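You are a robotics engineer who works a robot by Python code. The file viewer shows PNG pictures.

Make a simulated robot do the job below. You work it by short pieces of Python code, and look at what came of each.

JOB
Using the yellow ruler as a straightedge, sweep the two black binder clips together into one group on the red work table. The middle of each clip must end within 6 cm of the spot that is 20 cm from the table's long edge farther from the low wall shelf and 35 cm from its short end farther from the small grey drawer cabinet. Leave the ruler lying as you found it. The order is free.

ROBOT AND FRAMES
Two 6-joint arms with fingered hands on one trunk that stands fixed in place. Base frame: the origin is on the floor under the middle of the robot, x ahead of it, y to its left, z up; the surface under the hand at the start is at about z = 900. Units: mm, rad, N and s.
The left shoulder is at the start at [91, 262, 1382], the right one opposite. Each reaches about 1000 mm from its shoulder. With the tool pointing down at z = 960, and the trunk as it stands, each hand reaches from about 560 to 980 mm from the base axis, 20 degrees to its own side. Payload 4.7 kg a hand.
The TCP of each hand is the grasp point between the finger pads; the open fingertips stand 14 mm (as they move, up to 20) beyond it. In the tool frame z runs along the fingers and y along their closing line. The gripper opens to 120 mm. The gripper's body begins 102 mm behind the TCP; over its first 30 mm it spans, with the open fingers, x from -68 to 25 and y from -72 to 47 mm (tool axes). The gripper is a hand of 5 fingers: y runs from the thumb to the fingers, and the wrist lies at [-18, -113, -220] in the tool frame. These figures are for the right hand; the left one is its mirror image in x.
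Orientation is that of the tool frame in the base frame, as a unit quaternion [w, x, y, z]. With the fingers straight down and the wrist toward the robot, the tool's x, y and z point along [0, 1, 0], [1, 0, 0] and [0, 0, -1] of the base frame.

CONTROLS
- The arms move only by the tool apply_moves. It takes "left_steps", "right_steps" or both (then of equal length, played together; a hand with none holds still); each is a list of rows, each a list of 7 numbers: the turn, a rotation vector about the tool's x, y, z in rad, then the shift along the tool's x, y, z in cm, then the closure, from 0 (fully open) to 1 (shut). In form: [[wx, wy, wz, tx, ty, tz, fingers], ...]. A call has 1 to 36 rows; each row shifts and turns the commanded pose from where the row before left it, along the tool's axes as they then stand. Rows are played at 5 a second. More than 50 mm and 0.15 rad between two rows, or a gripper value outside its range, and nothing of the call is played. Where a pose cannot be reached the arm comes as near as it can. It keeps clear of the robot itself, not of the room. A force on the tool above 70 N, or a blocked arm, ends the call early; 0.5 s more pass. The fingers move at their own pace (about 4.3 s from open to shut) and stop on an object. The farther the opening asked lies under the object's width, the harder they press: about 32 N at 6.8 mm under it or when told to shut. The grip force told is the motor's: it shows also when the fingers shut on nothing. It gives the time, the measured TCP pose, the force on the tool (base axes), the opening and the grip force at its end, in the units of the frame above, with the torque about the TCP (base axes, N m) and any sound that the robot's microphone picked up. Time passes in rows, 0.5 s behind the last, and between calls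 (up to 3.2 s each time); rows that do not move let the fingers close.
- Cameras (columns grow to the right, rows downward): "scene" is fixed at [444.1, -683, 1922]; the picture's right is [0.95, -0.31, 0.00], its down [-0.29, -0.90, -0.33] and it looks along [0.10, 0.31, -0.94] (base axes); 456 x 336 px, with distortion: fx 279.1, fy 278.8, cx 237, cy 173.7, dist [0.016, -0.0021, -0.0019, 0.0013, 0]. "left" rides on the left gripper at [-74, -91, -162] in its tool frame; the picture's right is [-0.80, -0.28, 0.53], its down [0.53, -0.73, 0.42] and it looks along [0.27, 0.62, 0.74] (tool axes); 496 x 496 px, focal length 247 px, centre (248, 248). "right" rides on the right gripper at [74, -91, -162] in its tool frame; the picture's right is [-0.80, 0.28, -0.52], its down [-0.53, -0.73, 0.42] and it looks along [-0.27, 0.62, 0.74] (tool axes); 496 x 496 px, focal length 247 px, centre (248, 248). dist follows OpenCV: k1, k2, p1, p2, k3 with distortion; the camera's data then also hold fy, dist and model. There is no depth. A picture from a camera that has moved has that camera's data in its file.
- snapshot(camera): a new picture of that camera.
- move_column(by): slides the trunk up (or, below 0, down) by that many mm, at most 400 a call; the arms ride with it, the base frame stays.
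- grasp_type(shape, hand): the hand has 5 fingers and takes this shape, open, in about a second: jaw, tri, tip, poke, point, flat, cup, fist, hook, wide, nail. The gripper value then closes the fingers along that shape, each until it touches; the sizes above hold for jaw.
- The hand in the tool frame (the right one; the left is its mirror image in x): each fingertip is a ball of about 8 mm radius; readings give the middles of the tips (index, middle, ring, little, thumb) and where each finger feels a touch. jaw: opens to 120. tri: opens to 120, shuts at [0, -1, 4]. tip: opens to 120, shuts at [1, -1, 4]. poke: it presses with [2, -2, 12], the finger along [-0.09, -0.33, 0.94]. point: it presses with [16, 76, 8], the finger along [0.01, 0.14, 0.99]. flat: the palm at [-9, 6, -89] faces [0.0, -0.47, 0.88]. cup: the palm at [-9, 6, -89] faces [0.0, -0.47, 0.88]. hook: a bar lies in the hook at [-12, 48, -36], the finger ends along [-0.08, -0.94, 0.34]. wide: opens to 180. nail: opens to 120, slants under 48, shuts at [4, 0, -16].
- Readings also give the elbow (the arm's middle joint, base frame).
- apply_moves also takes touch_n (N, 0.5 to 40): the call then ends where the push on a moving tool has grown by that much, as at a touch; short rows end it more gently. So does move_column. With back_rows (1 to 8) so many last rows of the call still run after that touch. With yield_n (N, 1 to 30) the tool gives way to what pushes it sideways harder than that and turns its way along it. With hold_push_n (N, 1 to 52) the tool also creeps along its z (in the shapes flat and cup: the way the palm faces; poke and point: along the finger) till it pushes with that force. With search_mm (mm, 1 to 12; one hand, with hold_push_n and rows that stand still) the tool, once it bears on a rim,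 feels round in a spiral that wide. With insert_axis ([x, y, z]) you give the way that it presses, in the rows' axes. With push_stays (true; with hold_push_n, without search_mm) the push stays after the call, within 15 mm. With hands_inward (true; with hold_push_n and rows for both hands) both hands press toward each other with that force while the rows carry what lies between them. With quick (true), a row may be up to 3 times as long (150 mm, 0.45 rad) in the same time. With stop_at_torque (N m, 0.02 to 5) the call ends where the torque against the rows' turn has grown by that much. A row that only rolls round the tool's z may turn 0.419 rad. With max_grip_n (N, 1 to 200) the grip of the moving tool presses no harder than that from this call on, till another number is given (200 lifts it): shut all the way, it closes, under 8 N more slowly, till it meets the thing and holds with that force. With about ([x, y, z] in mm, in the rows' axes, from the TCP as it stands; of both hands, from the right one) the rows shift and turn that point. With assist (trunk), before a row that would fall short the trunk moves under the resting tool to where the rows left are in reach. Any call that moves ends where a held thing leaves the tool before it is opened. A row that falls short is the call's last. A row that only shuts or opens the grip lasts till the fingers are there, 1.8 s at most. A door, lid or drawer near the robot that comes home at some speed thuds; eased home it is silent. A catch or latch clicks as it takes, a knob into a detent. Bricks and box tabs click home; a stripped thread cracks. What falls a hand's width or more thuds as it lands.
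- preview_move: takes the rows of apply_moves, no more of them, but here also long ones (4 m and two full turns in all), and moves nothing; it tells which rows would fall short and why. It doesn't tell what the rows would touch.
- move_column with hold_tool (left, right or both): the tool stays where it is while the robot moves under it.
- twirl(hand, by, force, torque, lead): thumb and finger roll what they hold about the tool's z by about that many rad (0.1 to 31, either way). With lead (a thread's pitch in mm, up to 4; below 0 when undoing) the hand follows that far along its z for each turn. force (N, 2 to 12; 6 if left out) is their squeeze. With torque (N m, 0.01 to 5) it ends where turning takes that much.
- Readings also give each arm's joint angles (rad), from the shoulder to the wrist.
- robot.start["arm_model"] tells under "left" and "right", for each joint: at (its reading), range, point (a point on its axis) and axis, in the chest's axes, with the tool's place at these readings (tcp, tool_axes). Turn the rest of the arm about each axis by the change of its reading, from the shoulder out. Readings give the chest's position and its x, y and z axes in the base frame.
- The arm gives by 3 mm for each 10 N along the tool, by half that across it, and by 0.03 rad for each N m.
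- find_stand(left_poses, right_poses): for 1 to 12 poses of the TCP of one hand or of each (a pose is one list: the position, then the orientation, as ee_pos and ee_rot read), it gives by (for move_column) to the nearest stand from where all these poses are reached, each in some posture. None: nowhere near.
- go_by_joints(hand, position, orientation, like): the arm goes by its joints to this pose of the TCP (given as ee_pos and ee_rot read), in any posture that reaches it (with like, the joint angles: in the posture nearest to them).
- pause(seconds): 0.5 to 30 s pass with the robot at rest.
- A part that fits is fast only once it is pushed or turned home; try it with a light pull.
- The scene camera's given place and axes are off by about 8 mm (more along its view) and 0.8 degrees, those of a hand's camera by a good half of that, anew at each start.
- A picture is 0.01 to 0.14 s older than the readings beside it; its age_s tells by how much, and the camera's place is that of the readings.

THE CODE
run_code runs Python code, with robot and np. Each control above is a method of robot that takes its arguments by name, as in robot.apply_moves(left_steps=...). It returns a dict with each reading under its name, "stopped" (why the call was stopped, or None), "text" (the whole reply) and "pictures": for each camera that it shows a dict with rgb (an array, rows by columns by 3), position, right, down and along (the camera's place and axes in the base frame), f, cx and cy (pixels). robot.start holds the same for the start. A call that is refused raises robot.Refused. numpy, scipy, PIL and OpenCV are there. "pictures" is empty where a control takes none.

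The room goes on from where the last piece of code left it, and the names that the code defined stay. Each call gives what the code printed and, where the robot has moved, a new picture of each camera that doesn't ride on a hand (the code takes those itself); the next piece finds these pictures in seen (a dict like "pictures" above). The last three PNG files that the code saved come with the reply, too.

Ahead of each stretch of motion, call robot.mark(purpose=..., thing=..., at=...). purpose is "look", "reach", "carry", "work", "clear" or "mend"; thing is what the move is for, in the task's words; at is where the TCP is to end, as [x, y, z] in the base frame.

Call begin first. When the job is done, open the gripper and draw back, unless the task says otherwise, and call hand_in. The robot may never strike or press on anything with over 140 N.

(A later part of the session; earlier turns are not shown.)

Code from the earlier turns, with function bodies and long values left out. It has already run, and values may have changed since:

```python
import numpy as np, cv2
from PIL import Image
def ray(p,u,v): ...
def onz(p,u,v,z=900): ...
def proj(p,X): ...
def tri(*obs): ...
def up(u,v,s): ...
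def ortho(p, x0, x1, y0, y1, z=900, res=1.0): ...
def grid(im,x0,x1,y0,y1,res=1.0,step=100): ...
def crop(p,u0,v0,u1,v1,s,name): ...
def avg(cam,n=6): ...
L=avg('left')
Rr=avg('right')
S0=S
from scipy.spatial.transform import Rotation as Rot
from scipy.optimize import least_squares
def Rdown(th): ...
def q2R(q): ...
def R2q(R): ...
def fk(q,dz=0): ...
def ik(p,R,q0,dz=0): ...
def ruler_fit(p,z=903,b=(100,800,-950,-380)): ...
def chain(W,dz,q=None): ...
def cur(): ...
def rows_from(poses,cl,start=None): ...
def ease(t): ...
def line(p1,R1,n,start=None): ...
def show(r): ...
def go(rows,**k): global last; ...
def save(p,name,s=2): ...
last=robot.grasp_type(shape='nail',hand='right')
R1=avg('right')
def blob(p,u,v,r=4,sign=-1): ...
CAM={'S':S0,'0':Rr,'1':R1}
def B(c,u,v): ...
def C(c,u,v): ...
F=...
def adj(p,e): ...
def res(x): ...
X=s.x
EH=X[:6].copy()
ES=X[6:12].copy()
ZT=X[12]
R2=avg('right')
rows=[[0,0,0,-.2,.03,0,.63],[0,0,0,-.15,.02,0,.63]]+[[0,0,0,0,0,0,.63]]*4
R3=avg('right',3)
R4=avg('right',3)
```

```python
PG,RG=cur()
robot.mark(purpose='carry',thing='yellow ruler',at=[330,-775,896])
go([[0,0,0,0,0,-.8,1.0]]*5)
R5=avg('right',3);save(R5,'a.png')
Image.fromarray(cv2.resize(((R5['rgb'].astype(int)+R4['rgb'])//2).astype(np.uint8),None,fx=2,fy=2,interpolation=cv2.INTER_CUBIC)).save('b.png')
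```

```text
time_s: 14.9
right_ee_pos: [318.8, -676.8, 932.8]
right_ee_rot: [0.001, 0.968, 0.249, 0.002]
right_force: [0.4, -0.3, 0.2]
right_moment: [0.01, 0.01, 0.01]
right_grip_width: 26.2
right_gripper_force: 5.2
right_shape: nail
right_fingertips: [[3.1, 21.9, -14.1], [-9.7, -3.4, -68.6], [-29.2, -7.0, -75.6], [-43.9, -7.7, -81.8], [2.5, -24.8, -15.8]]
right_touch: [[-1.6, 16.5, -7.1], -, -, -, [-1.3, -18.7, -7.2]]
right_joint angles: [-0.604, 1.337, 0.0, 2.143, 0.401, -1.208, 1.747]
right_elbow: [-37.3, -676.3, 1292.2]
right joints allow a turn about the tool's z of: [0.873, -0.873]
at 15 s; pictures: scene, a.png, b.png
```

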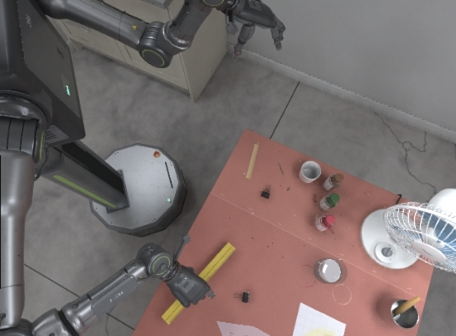

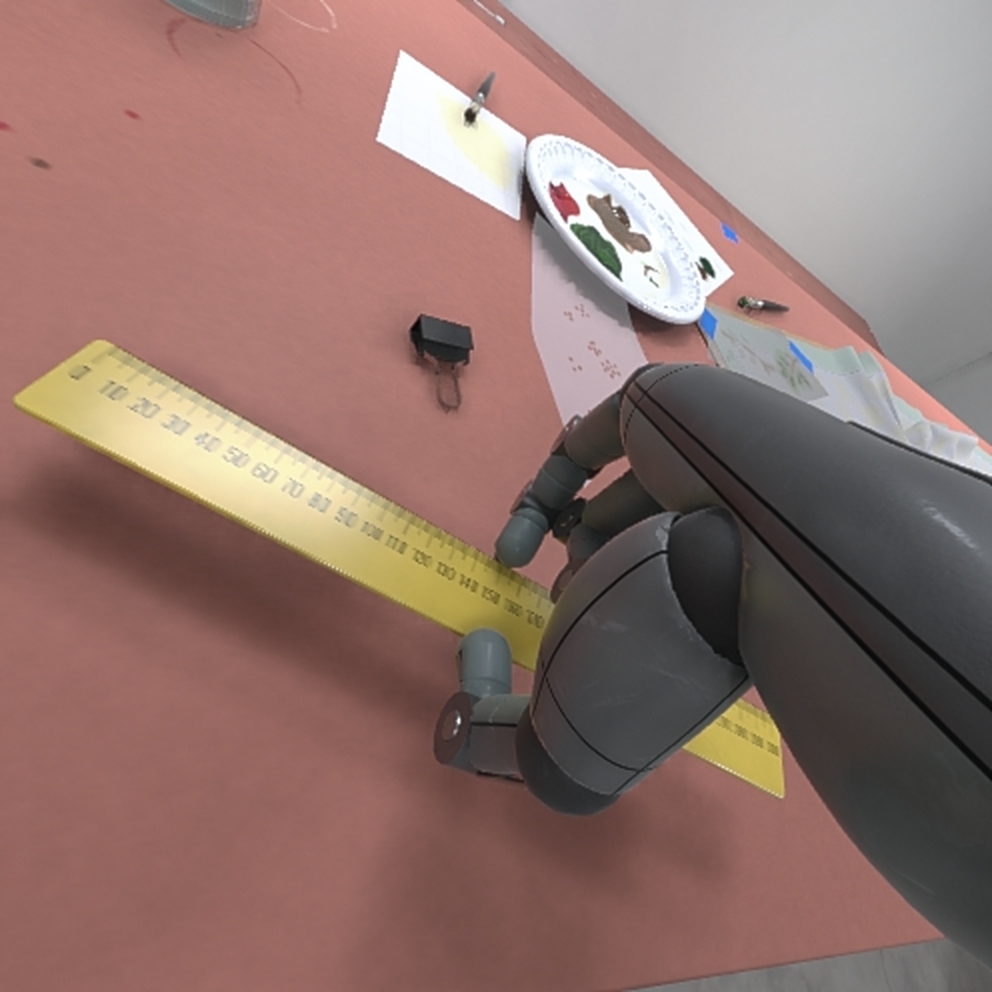

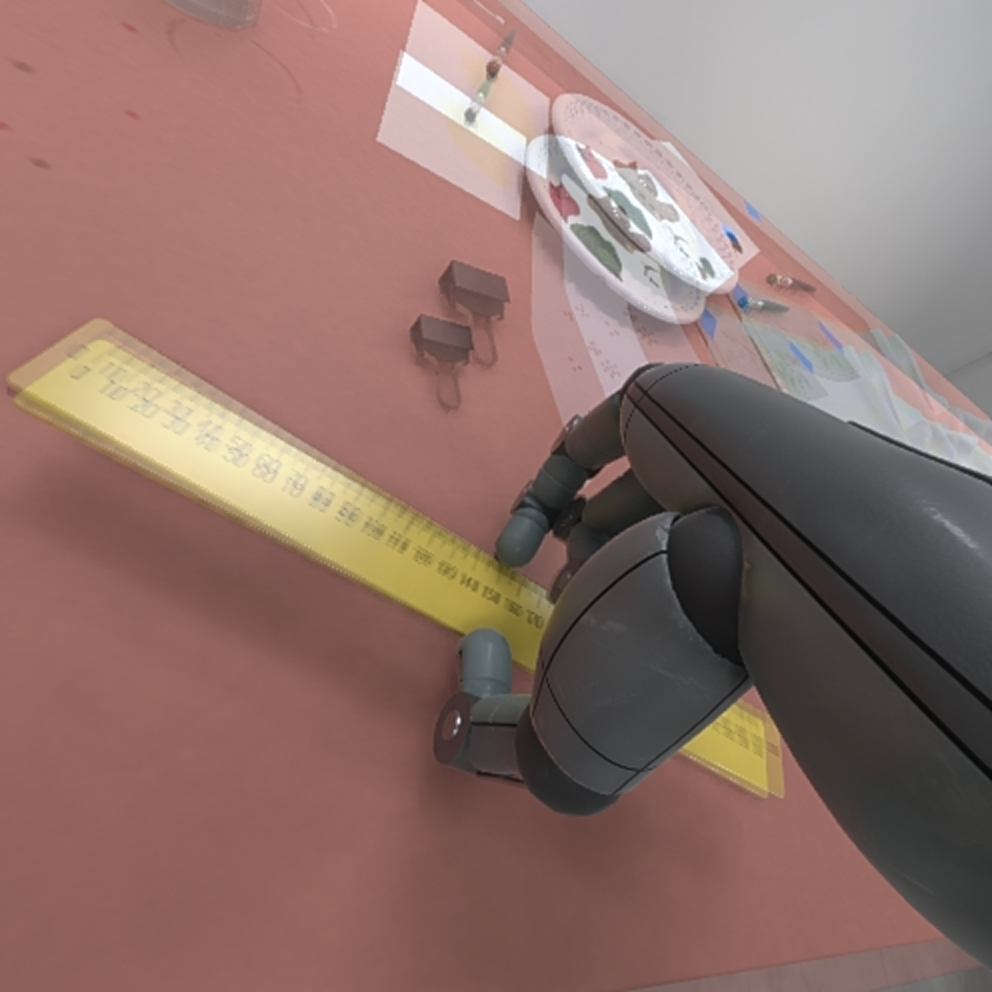

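```python
R6=avg('right',3)
def ymask(p):
    g=p['rgb'].astype(int);return ((g[...,1]-g[...,2])>35)
for R_ in (R4,R5,R6):
    m=ymask(R_);print([round(float(np.nonzero(m[120:300,c])[0].mean())+120,1) for c in (20,50,100,150)], np.nonzero(m[385,330:])[0].max()+330)
# ruler corners in the tool frame at the grasp
A4=adj(R4,EH)
c4=np.array([onz(A4,*up(u,v,2),903.5) for u,v in [(4,381),(101,315),(764,720),(769,799)]]);ct=(c4-PG)@RG;print(ct,ct.mean(0))
def tilt(R_,px):
    p,R=cur();A=adj(R_,EH);piv=np.array([0,0,-8])
    f=lambda x:(proj(A,p+(Rot.from_rotvec(x[:3]).apply(ct-piv)+piv+x[3:])@R.T)-[up(u,v,2) for u,v in px]).ravel().tolist()+list(x[3:]/1.)
    s=least_squares(f,np.zeros(6));return np.degrees(s.x[:3]),s.x[3:],np.abs(s.fun).max()
print(tilt(R5,[(11,400),(100,337),(779,718),(785,799)]))
SA=adj(S0,ES);RA=adj(Rr,EH)
def edgefit(p,a,b,z):
    a=np.array(a,float);b=np.array(b,float);d=(b-a)/np.linalg.norm(b-a);n=np.array([-d[1],d[0]]);pts=[]
    red=(p['rgb'][...,0].astype(np.float32)-p['rgb'][...,1])
    for t in np.linspace(0,1,25):
        o=np.arange(-20,20,.25);Q=a+(b-a)*t+o[:,None]*n;uv=proj(p,np.c_[Q,np.full(len(o),z)]).astype(np.float32)
        v=cv2.remap(red,uv[:,:1],uv[:,1:],cv2.INTER_LINEAR).ravel()
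        lo_,hi_=v[:20].mean(),v[-20:].mean()
        if abs(hi_-lo_)<30: continue
        pts.append(Q[np.argmin(np.abs(v-(lo_+hi_)/2))])
    pts=np.array(pts);vx,vy,x,y=cv2.fitLine(pts.astype(np.float32),cv2.DIST_HUBER,0,.01,.01).ravel();return np.array([x,y]),np.array([vx,vy])*np.sign(np.dot([vx,vy],d))
for p,e in ((SA,(110,-710)),(RA,(300,-520))):
    a,dl=edgefit(p,(620,-200),e,ZT);b,ds=edgefit(p,(680,-200),(790,-310) if p is RA else (1060,-580),ZT)
    t=np.linalg.solve(np.c_[dl,-ds],b-a);cor=a+dl*t[0];print(cor,dl,ds,'spot',cor+350*dl+200*ds)
def clipfit(p,c,z=910):
    b=(c[0]-35,c[0]+35,c[1]-35,c[1]+35);o=ortho(p,*b,z=z,res=.5);ys,xs=np.nonzero(o[...,0]<95);return np.array([b[0]+xs.mean()*.5,b[3]-ys.mean()*.5])
print(clipfit(SA,(627,-458)),clipfit(SA,(445,-770)))
```

```text
[188.5, 188.1, 221.1, 251.1] 383
[199.0, 197.5, 226.3, 254.8] 391
[199.0, 197.5, 225.9, 254.8] 391
[[ 159.14   -18.885   -9.335]
 [ 159.902   15.696   -9.146]
 [-151.531   17.468  -10.636]
 [-151.738  -16.485  -10.82 ]] [ 3.943 -0.551 -9.984]
(array([ 0.277, -3.517,  0.067]), array([-0.078,  1.334,  0.39 ]), np.float64(1.3338340661608523))
[ 654.25  -163.824] [-0.707 -0.707] [ 0.706 -0.709] spot [ 548.028 -553.14 ]
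[ 652.663 -163.299] [-0.708 -0.706] [ 0.706 -0.708] spot [ 546.174 -552.138]
[ 632.955 -456.412] [ 444.325 -768.154]
at 15 s; pictures: none, as the robot has not moved
```

```python
SPOT=np.array([547,-552.5]);C1=np.array([633,-456.4]);C2=np.array([444.3,-768.2])
G2=np.array([538,-575.5]);d=G2-C2;TH1=np.degrees(np.arctan2(d[1],d[0]));Rs1=Rdown(TH1);print(TH1,np.linalg.norm(d))
tgt=np.r_[C2,908]+Rs1@np.array([92,-50,0])
poses=line(tgt,Rs1,26);z0=cur()[0][2]
for i,(p,R) in enumerate(poses): p[2]=z0+(908-z0)*ease(np.clip((i+1-14)/12,0,1))
rows=rows_from(poses,1.0)
pv=robot.preview_move(right_steps=rows)['text'];print(pv);print(tgt,tgt+np.array(last['right_fingertips'])@Rs1.T)
q=last['right_joint angles']
for p,R in poses[1::3]:
    q,e=ik(p,R,q);print(q,round(e,1))
if pv.startswith('every row'):
    robot.mark(purpose='carry',thing='yellow ruler',at=[float(tgt[0]),float(tgt[1]),895])
    go(rows)
    R7=avg('right',3);save(R7,'a.png');S1=avg('scene',3);crop(S1,130,170,330,336,6,'b.png')
```

```text
64.06875229824892 214.2731434407962
every row is in reach
right fingertips at the last pose, as now bent (base frame): [[347.0, -753.0, 922.0], [348.0, -781.0, 976.0], [364.0, -793.0, 984.0], [375.0, -800.0, 990.0], [326.0, -795.0, 924.0]]
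[ 339.698 -772.935  908.   ] [[ 346.487 -751.884  922.1  ]
 [ 346.935 -780.234  976.6  ]
 [ 362.897 -791.999  983.6  ]
 [ 375.811 -799.057  989.8  ]
 [ 326.605 -794.145  923.8  ]]
[-0.604  1.337  0.     2.119  0.406 -1.165  1.707] 0.0
[-0.678  1.407  0.     2.076  0.392 -0.953  1.635] 0.0
[-0.771  1.495  0.     1.98   0.381 -0.616  1.488] 0.0
[-0.804  1.536  0.     1.823  0.699 -0.25   0.923] 0.0
[-0.714  1.495  0.     1.619 -0.95   0.341  2.249] 0.0
[-0.522  1.404  0.     1.392 -0.855  0.764  1.783] 0.0
[-0.313  1.313  0.     1.172 -0.975  1.137  1.524] 0.0
[-0.155  1.251  0.     1.004 -1.103  1.381  1.333] 0.0
[-0.094  1.228  0.     0.937 -1.161  1.467  1.254] 0.0
time_s: 21.3
right_ee_pos: [339.3, -774.3, 908.0]
right_ee_rot: [-0.001, 0.223, 0.975, 0.001]
right_force: [-0.3, -0.2, 0.2]
right_moment: [0.01, -0.01, 0.05]
right_grip_width: 26.2
right_gripper_force: 5.0
right_shape: nail
right_fingertips: [[3.1, 21.9, -14.1], [-9.7, -3.4, -68.6], [-29.2, -7.0, -75.6], [-43.9, -7.7, -81.8], [2.5, -24.8, -15.8]]
right_touch: [[-2.1, 15.6, -7.0], -, -, -, [-1.7, -17.3, -6.7]]
right_joint angles: [-0.12, 1.244, 0.0, 0.97, 2.004, -1.45, -1.876]
right_elbow: [68.3, -673.1, 1228.4]
right joints allow a turn about the tool's z of: [1.047, -0.873]
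at 21 s; pictures: scene, a.png, b.png
```

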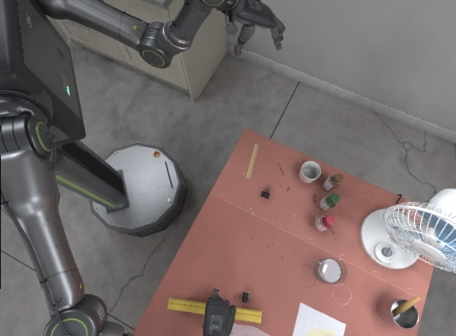

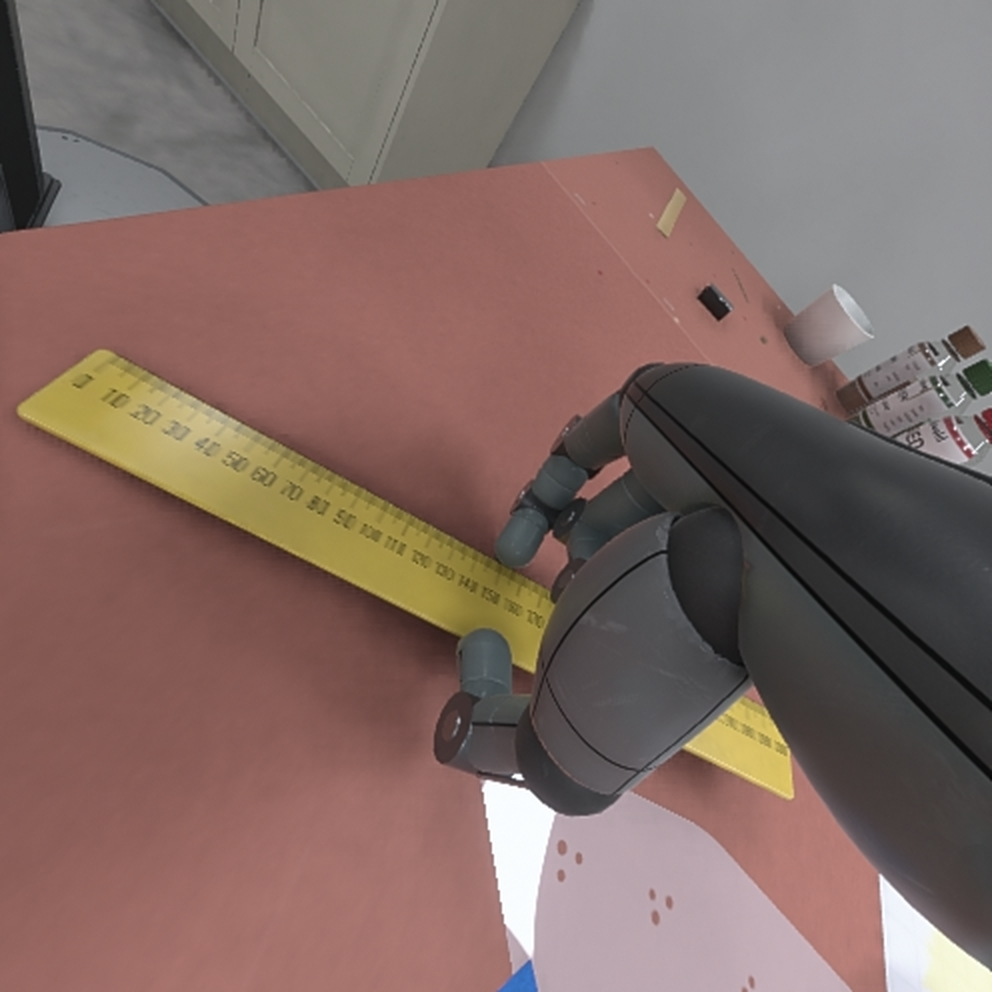

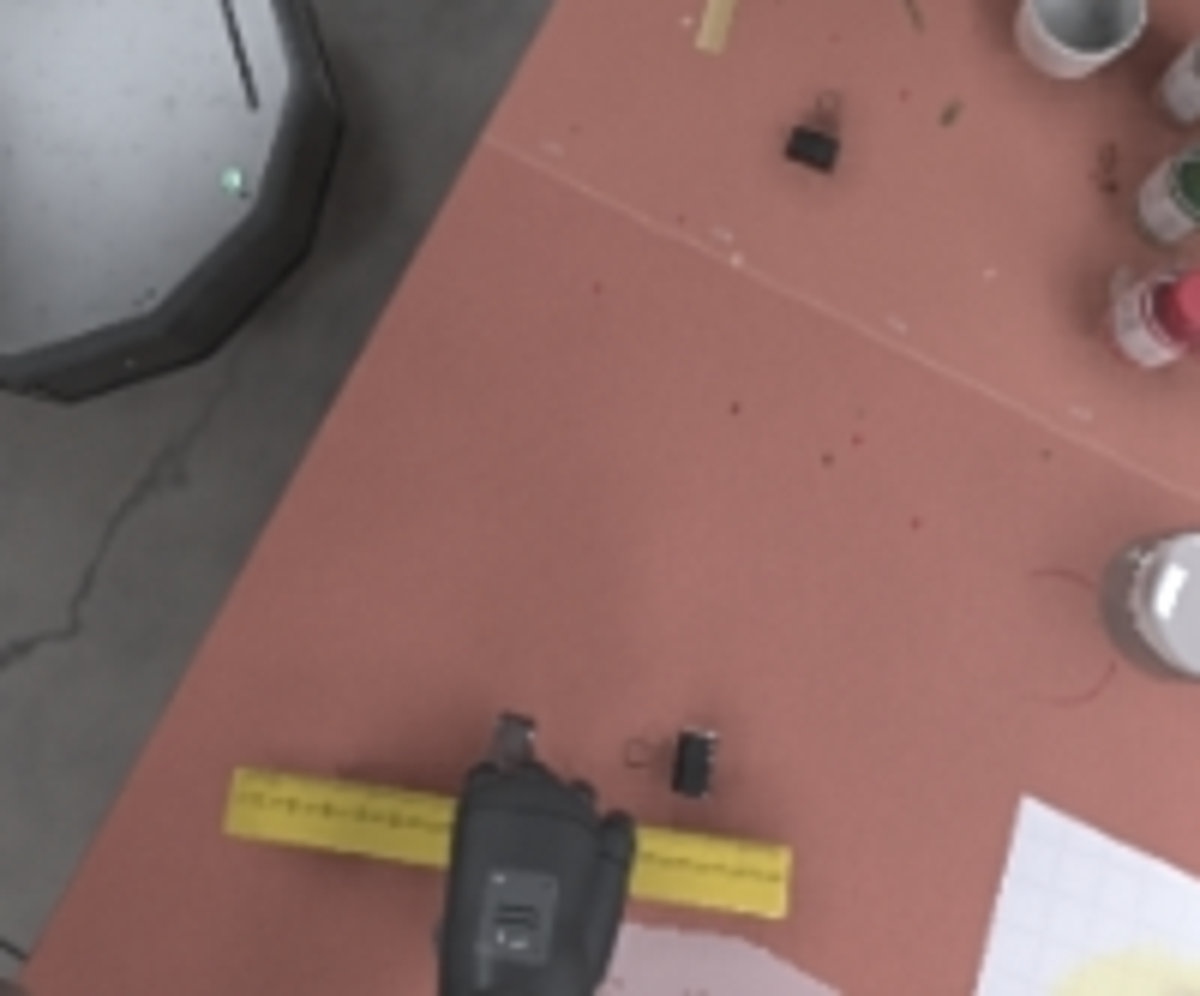

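```python
print(tilt(R7,[(14,411),(102,347),(789,717),(795,800)]))
p,R=cur()
go(rows_from(line(p+[0,0,-12.5]+R@np.array([0,6,0]),R,6),1.0)+[[0,0,0,0,0,0,1.0]]*2)
R8=avg('right',3);save(R8,'a.png')
def ystat(R_):
    m=ymask(R_);print([round(float(np.nonzero(m[120:300,c])[0].mean())+120,1) for c in (20,50,100,150)], np.nonzero(m[385,330:])[0].max()+330)
for R_ in (R4,R5,R7,R8): ystat(R_)
```

```text
(array([-0.217, -5.039,  0.134]), array([ 0.142, -0.201,  0.531]), np.float64(0.5823227533532247))
time_s: 22.9
right_ee_pos: [342.7, -769.5, 895.0]
right_ee_rot: [-0.002, 0.223, 0.975, 0.0]
right_force: [0.0, 0.9, -0.4]
right_mean force: [0.06, -0.15, -0.06]
right_moment: [0.03, 0.02, 0.0]
right_grip_width: 26.2
right_gripper_force: 5.0
right_shape: nail
right_fingertips: [[3.1, 21.9, -14.1], [-9.7, -3.4, -68.6], [-29.2, -7.0, -75.6], [-43.9, -7.7, -81.8], [2.5, -24.8, -15.8]]
right_touch: [[-2.1, 15.1, -7.3], -, -, -, [-1.9, -18.6, -7.2]]
right_joint angles: [-0.108, 1.218, 0.0, 0.965, 1.976, -1.445, -1.878]
right_elbow: [70.7, -669.1, 1220.4]
right joints allow a turn about the tool's z of: [1.047, -1.047]
[188.5, 188.1, 221.1, 251.1] 383
[199.0, 197.5, 226.3, 254.8] 391
[204.0, 201.5, 228.6, 253.0] 395
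[191.0, 191.5, 219.5, 248.0] 383
at 23 s; pictures: scene, a.png
```

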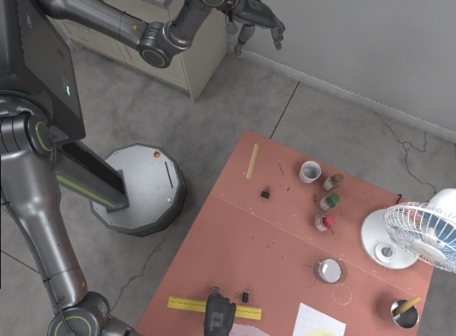

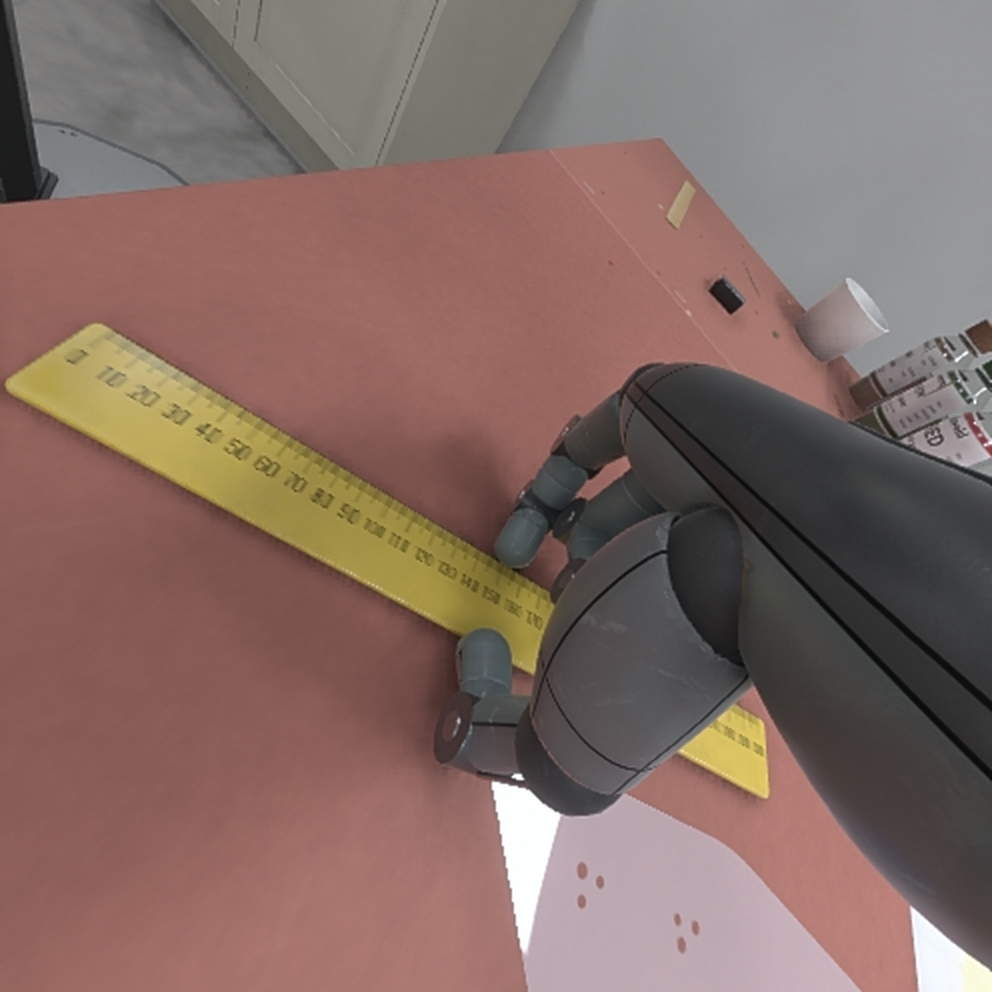

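```python
def trap(p1,R1,n,k=3,start=None):
    p,R=cur() if start is None else start
    v=np.minimum(1,np.minimum(np.arange(1,n+1),np.arange(n,0,-1))/k);s=np.cumsum(v)/v.sum()
    w=Rot.from_matrix(R.T@R1).as_rotvec();p1=np.array(p1,float)
    return [(p+(p1-p)*t,R@Rot.from_rotvec(w*t).as_matrix()) for t in s]
E1=np.r_[G2,895.4]+Rs1@np.array([92,-32,0]);print(E1)
p,R=cur();mid=p+(E1-p)*0.45;mid[2]=895.4
rows=rows_from(trap(mid,R,14),1.0)
print(robot.preview_move(right_steps=[[0,0,0,0,0,0,1.]])['text']);print(robot.preview_move(right_steps=rows)['text'])
robot.mark(purpose='work',thing='black binder clip',at=[float(v) for v in E1])
go(rows)
R9=avg('right',3);save(R9,'a.png');ystat(R9);S1=avg('scene',3);crop(S1,130,170,330,336,6,'b.png')
```

```text
[ 441.269 -564.047  895.4  ]
every row is in reach
right fingertips at the last pose, as now bent (base frame): [[349.0, -748.0, 910.0], [350.0, -776.0, 964.0], [366.0, -788.0, 972.0], [378.0, -794.0, 978.0], [329.0, -790.0, 912.0]]
every row is in reach
right fingertips at the last pose, as now bent (base frame): [[394.0, -656.0, 909.0], [395.0, -684.0, 963.0], [411.0, -696.0, 971.0], [422.0, -703.0, 977.0], [373.0, -698.0, 911.0]]
time_s: 26.3
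right_ee_pos: [388.7, -676.2, 895.7]
right_ee_rot: [-0.001, 0.223, 0.975, 0.0]
right_force: [0.1, -0.1, 0.5]
right_moment: [0.01, 0.05, 0.01]
right_grip_width: 26.2
right_gripper_force: 5.0
right_shape: nail
right_fingertips: [[3.1, 21.9, -14.1], [-9.7, -3.4, -68.6], [-29.2, -7.0, -75.6], [-43.9, -7.7, -81.8], [2.5, -24.8, -15.8]]
right_touch: [[-2.5, 15.3, -6.7], -, -, -, [-2.0, -17.9, -7.3]]
right_joint angles: [-0.152, 1.187, 0.0, 1.314, 1.901, -1.286, -1.588]
right_elbow: [56.9, -665.3, 1204.7]
right joints allow a turn about the tool's z of: [0.873, -1.047]
[191.0, 191.0, 219.5, 247.5] 383
at 26 s; pictures: scene, a.png, b.png
```

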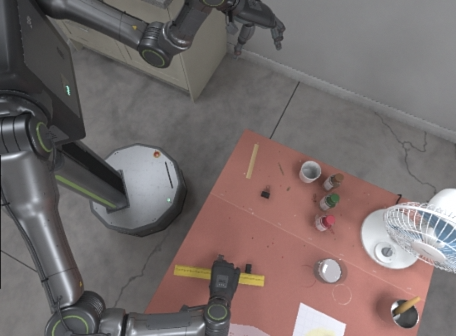

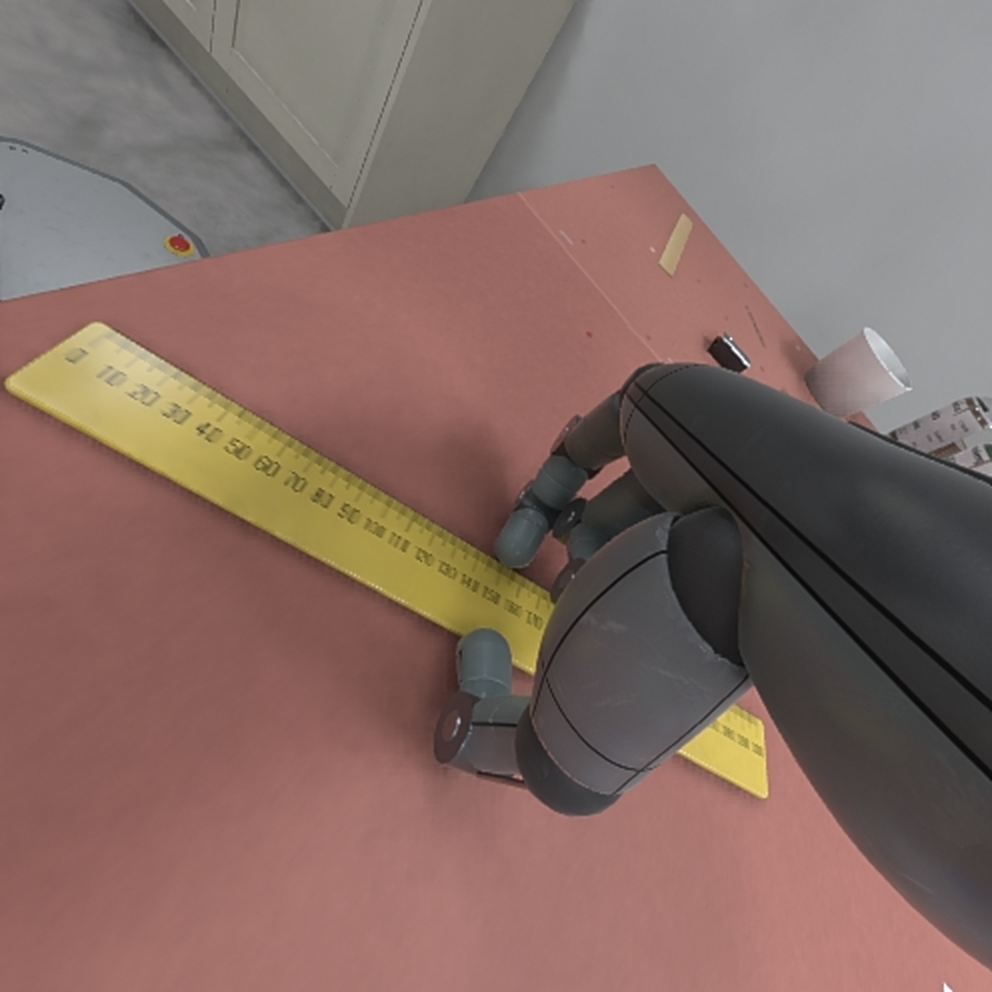

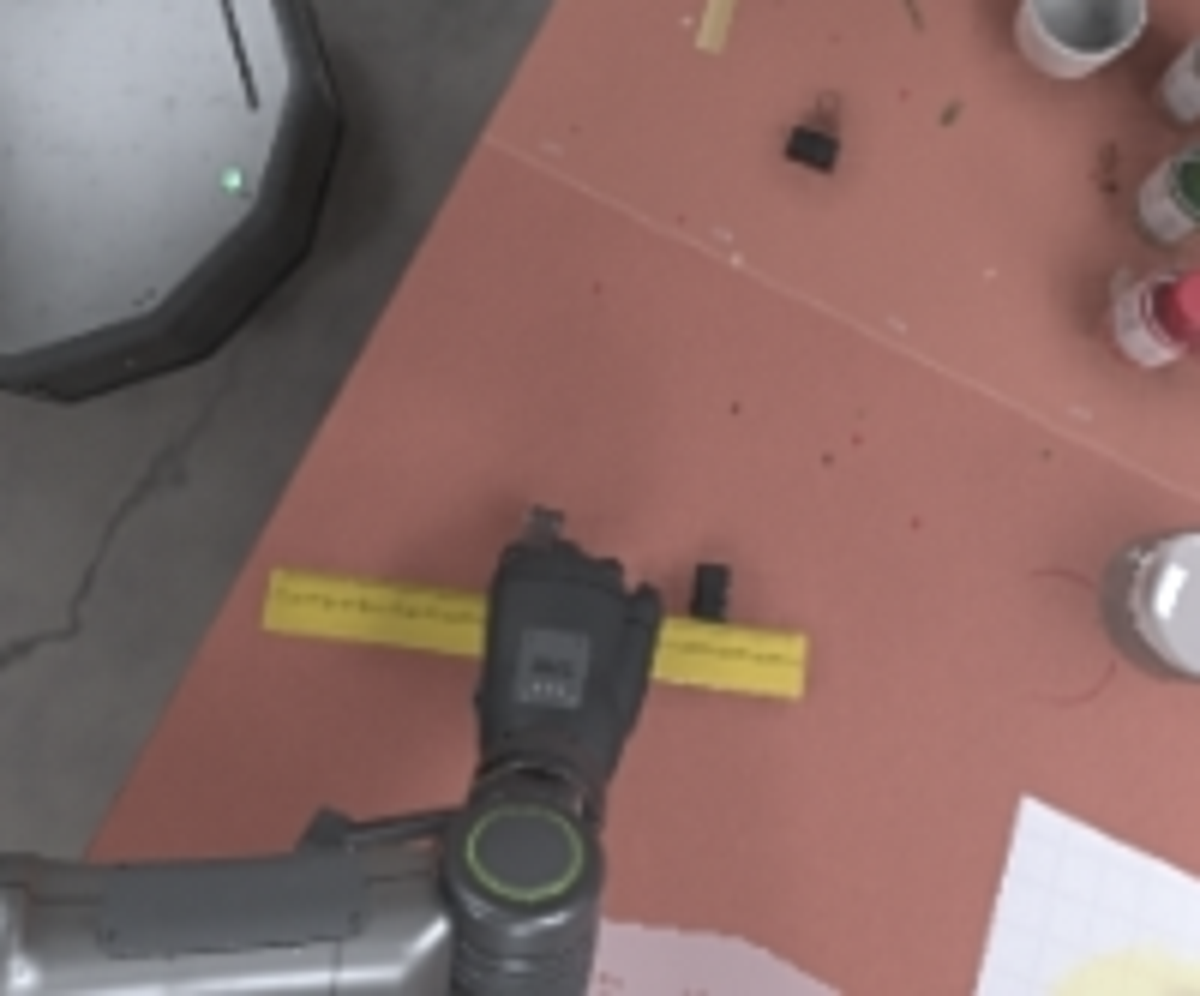

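```python
def clipfit(p,c,z=908,r=24):
    b=(c[0]-r,c[0]+r,c[1]-r,c[1]+r);o=ortho(p,*b,z=z,res=.5);m=(o[...,0]<90).astype(np.uint8)
    n,lab,st,ce=cv2.connectedComponentsWithStats(m);k=1+np.argmax(st[1:,4]);return np.array([b[0]+ce[k,0]*.5,b[3]-ce[k,1]*.5])
SA1=adj(S1,ES);c=clipfit(SA1,onz(SA1,248,268,908));p,R=cur();print(c,R.T@(np.r_[c,908]-p))
E1=np.r_[p[:2]+G2-c,895.7];print(E1)
go(rows_from(trap(E1,R,16),1.0))
R9=avg('right',3);save(R9,'a.png');ystat(R9);S1=avg('scene',3);crop(S1,130,130,330,296,6,'b.png')
```

```text
[ 483.619 -686.1  ] [-89.761  32.339 -12.489]
[ 443.081 -565.6    895.7  ]
time_s: 30.0
right_ee_pos: [441.1, -566.6, 894.8]
right_ee_rot: [-0.001, 0.223, 0.975, 0.0]
right_force: [-0.2, -0.2, 0.3]
right_moment: [0.01, 0.01, 0.0]
right_grip_width: 26.2
right_gripper_force: 5.2
right_shape: nail
right_fingertips: [[3.1, 21.9, -14.1], [-9.7, -3.4, -68.6], [-30.1, -5.6, -76.7], [-44.5, -6.9, -81.7], [2.5, -24.8, -15.8]]
right_touch: [[-0.7, 15.5, -8.1], -, -, -, [-0.5, -19.0, -6.8]]
right_joint angles: [-0.065, 1.054, 0.0, 1.573, 1.662, -1.264, -1.255]
right_elbow: [81.5, -637.4, 1156.4]
right joints allow a turn about the tool's z of: [2.618, -0.873]
[186.0, 203.9, 213.5, 244.0] 382
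at 30 s; pictures: scene, a.png, b.png
```

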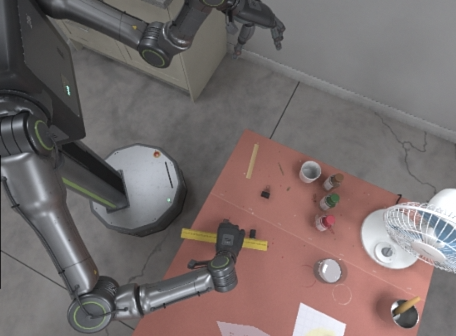

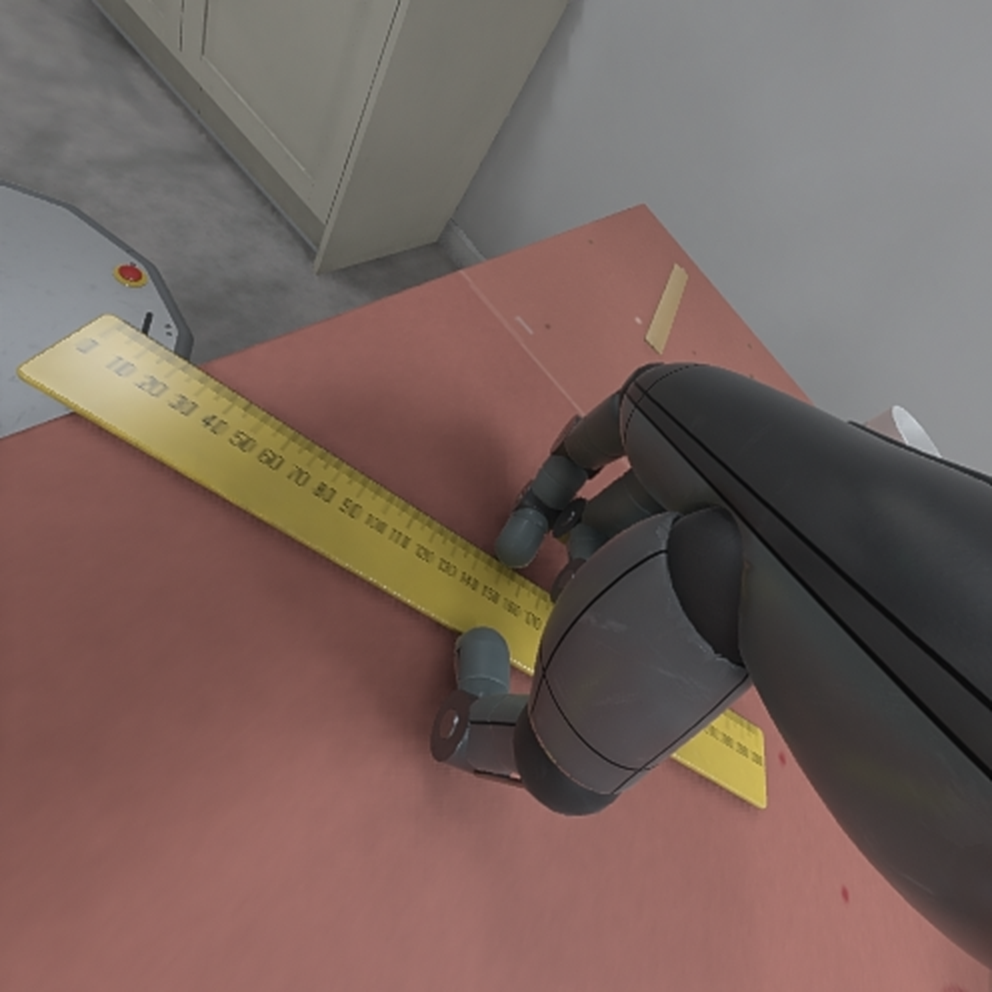

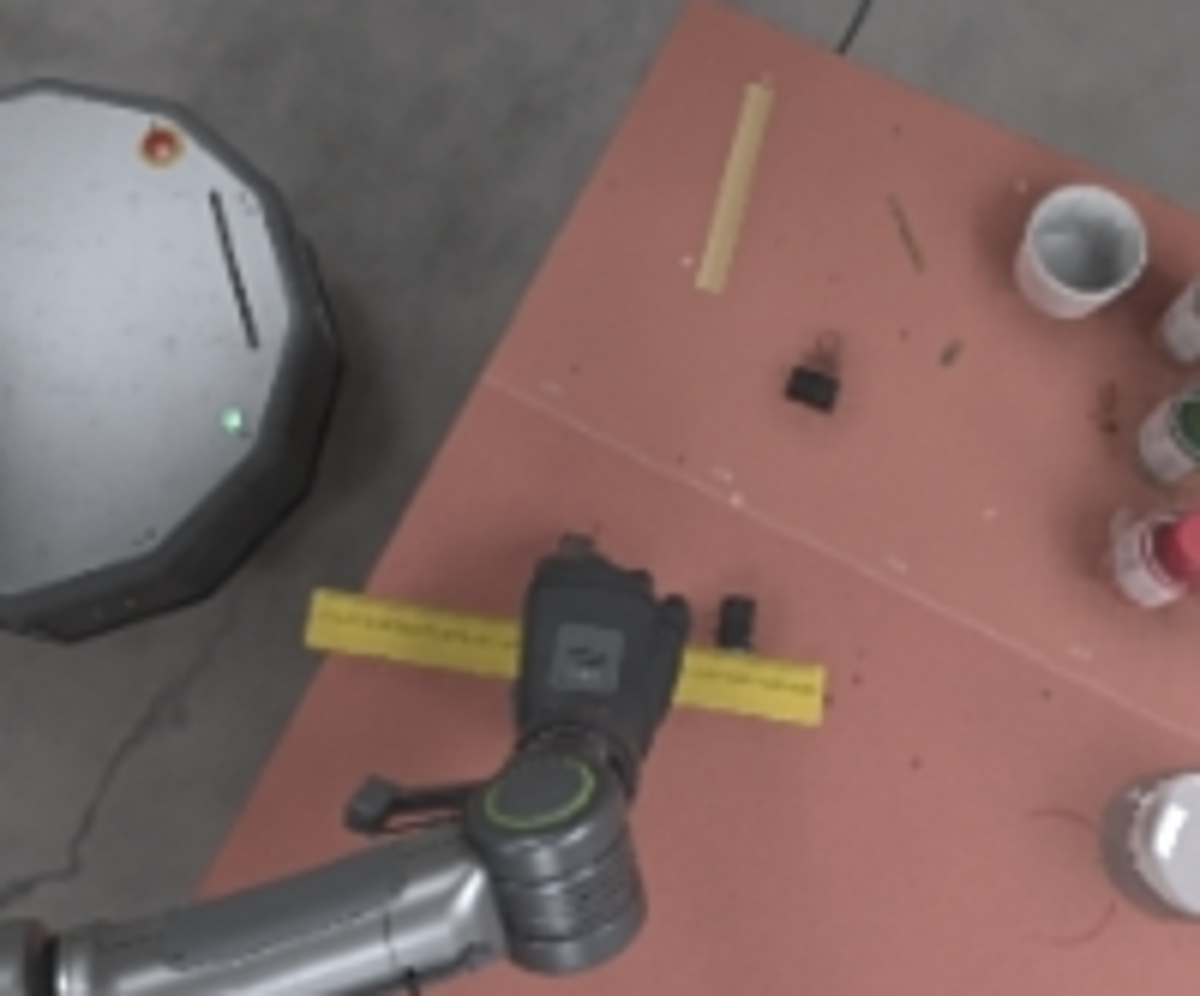

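```python
SA1=adj(S1,ES);c2=clipfit(SA1,onz(SA1,252.5,233,908));print(c2,c2-SPOT)
crop(R9,305,120,365,190,14,'a.png');crop(Rr,90,90,175,190,10,'b.png');crop(L,410,305,496,365,12,'c.png')
```

```text
[ 537.649 -578.684] [ -9.351 -26.184]
at 30 s; pictures: a.png, b.png, c.png
```

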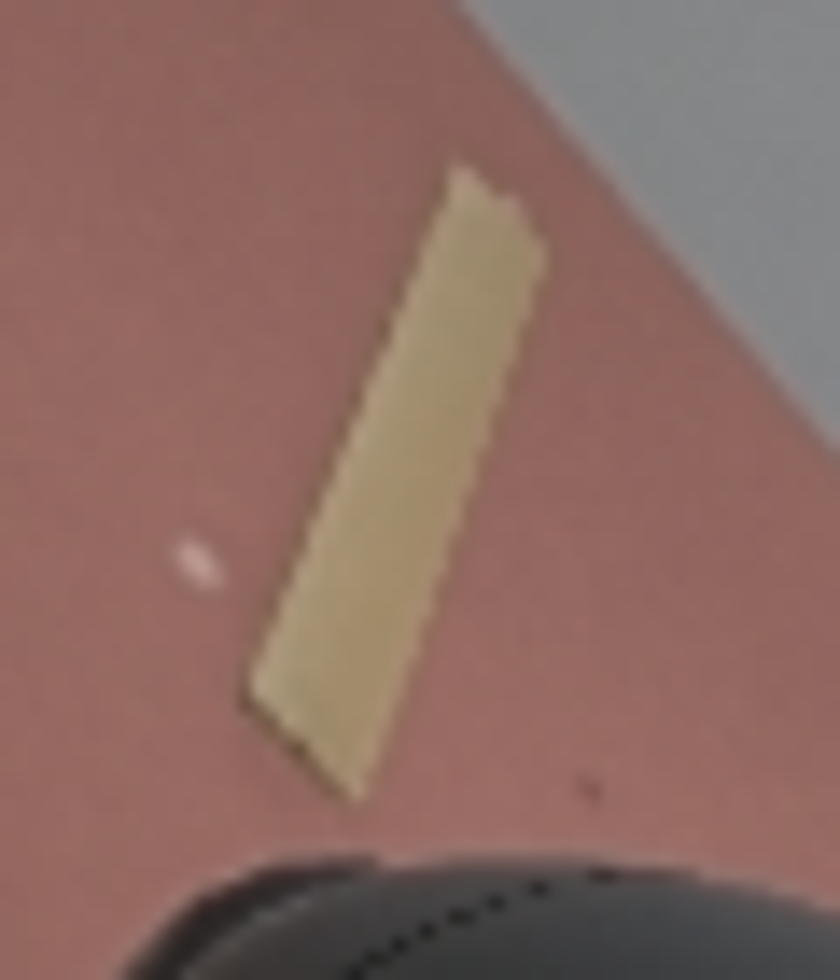

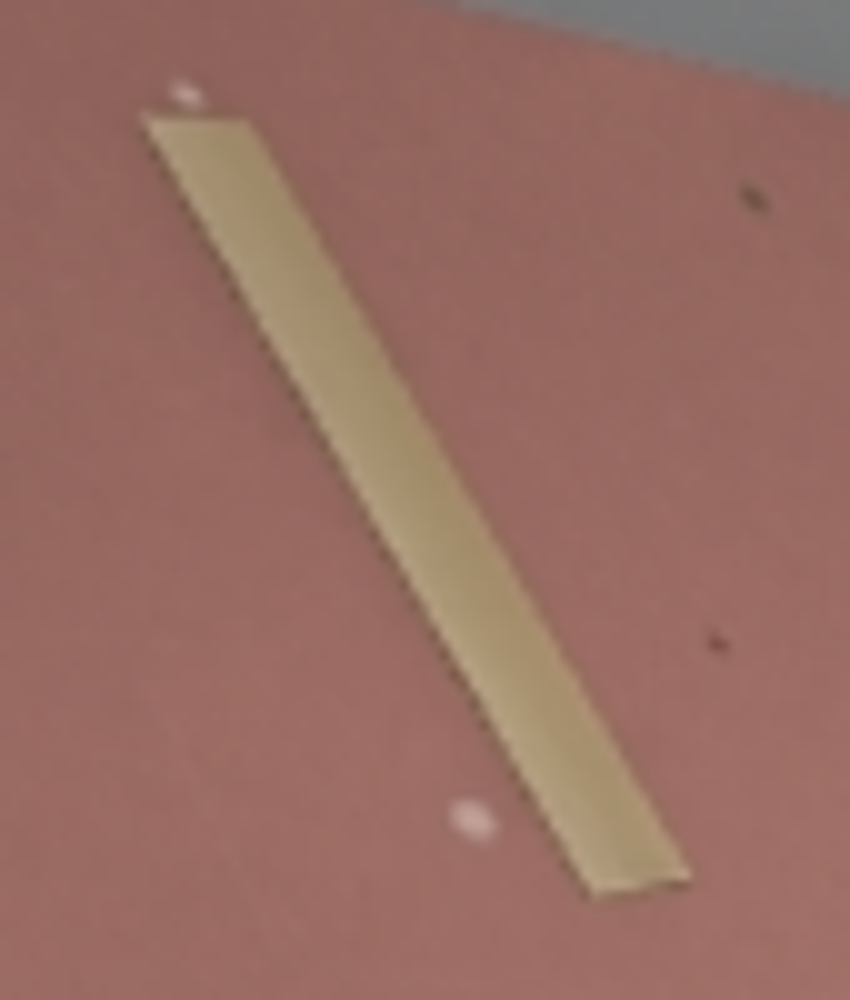

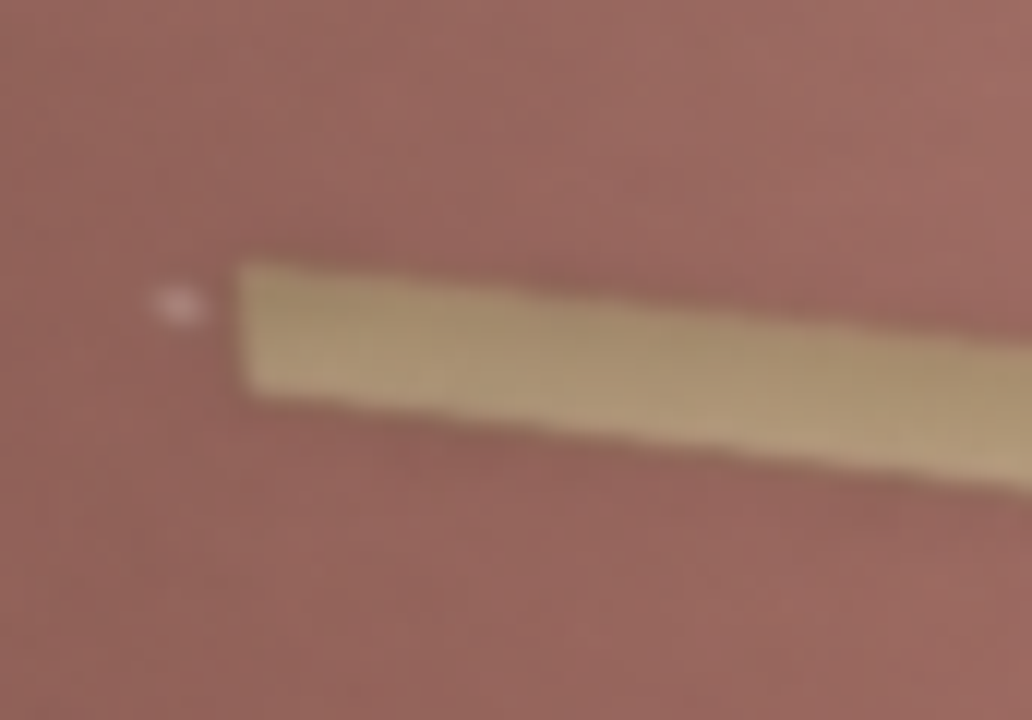

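```python
CAM.update({'9':R9,'8':R8,'2':R2})
F[12]=(0,F[12][1]+[C('9',644,203),C('8',663,138)])
F[10]=(0,F[10][1]+[B('9',638,320),B('8',661,207)])
F[0]=(0,F[0][1]+[('2',blob(R2,*up(36,96,2),r=7))]);F[2]=(0,F[2][1]+[('9',blob(R9,*up(845,893,2),r=5))]);F[1]=(0,F[1][1]+[('9',blob(R9,*up(782,759,2),r=3))])
F[4]=(0,F[4][1]+[C('2',397,100)])
F[13]=(1.5,F[13][1]+[C('9',681,269)]);F[14]=(1.5,F[14][1]+[C('9',653,346)])
res0=res
def res2(x): return np.r_[res0(x),(x[12]-900)/.7]
s=least_squares(res2,X,x_scale='jac',loss='soft_l1',f_scale=2);X=s.x;print(X[:13],np.abs(s.fun).max(),s.fun.std())
EH=X[:6].copy();ES=X[6:12].copy();ZT=X[12];print(X[13:].reshape(-1,2)[12:15])
SA=adj(S0,ES);RA=adj(Rr,EH)
for p,e in ((SA,(110,-710)),(RA,(300,-520))):
    a,dl=edgefit(p,(620,-200),e,ZT);b,ds=edgefit(p,(680,-200),(790,-310) if p is RA else (1060,-580),ZT)
    t=np.linalg.solve(np.c_[dl,-ds],b-a);cor=a+dl*t[0];print(cor,dl,ds,'spot',cor+350*dl+200*ds)
print(ruler_fit(SA,z=ZT+2))
b=(540,740,-520,-330)
Image.fromarray(np.hstack([grid(ortho(p,*b,z=ZT+1.5,res=.3),*b,res=.3,step=20) for p in (RA,SA)])).save('a.png')
print('handle tip',tri((RA,201.3,175.2),(SA,130+826/6-.5,130+334/6-.5)))
print('h2',tri((RA,*up(648,813,2)),(adj(R1,EH),*up(430,418,2)),(adj(R4,EH),*up(486,364,2))))
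chain([((545,-400,940),95),((545,-400,895),95),((545,-430,895),90),((540,-440,895),60),((530,-450,895),40)],0,last['right_joint angles'])
crop(R4,205,120,270,195,14,'b.png')
```

```text
[  4.395  -2.714   3.924  -0.003   0.002   0.001   1.17   -1.169  -7.897
   0.002   0.006   0.012 900.281] 2.344629611708667 0.6493527495917378
[[ 657.003 -168.229]
 [ 676.11  -250.763]
 [ 595.502 -375.69 ]]
[ 656.965 -164.938] [-0.709 -0.705] [ 0.705 -0.71 ] spot [ 549.617 -553.527]
[ 655.294 -164.414] [-0.71  -0.704] [ 0.704 -0.71 ] spot [ 547.662 -552.922]
(array([ 320.933, -675.324]), np.float64(28.834131338400624), array([309.839,  32.922]))
handle tip (array([ 654.53 , -429.028,  909.343]), [np.float64(0.3), np.float64(0.3)])
h2 (array([ 408.12 , -746.67 ,  908.657]), [np.float64(2.1), np.float64(1.0), np.float64(1.2)])
  (545, -400, 940) 95 [ 0.382  0.675  0.     1.538  1.362 -1.835 -1.355] 0.0 margin 0.17 elbow [ 256. -521. 1075.]
  (545, -400, 895) 95 [ 0.359  0.627  0.     1.46   1.291 -1.799 -1.452] 0.0 margin 0.21 elbow [ 250. -506. 1059.]
  (545, -430, 895) 90 [ 0.337  0.685  0.     1.432  1.334 -1.735 -1.43 ] 0.0 margin 0.27 elbow [ 239. -527. 1070.]
  (540, -440, 895) 60 [ 0.181  0.754  0.     1.629  1.287 -1.399 -0.941] 0.0 margin 0.61 elbow [ 175. -556. 1069.]
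  (530, -450, 895) 40 [ 0.074  0.783  0.     1.771  1.135 -1.224 -0.555] 0.0 margin 0.74 elbow [ 132. -567. 1069.]
at 30 s; pictures: a.png, b.png
```

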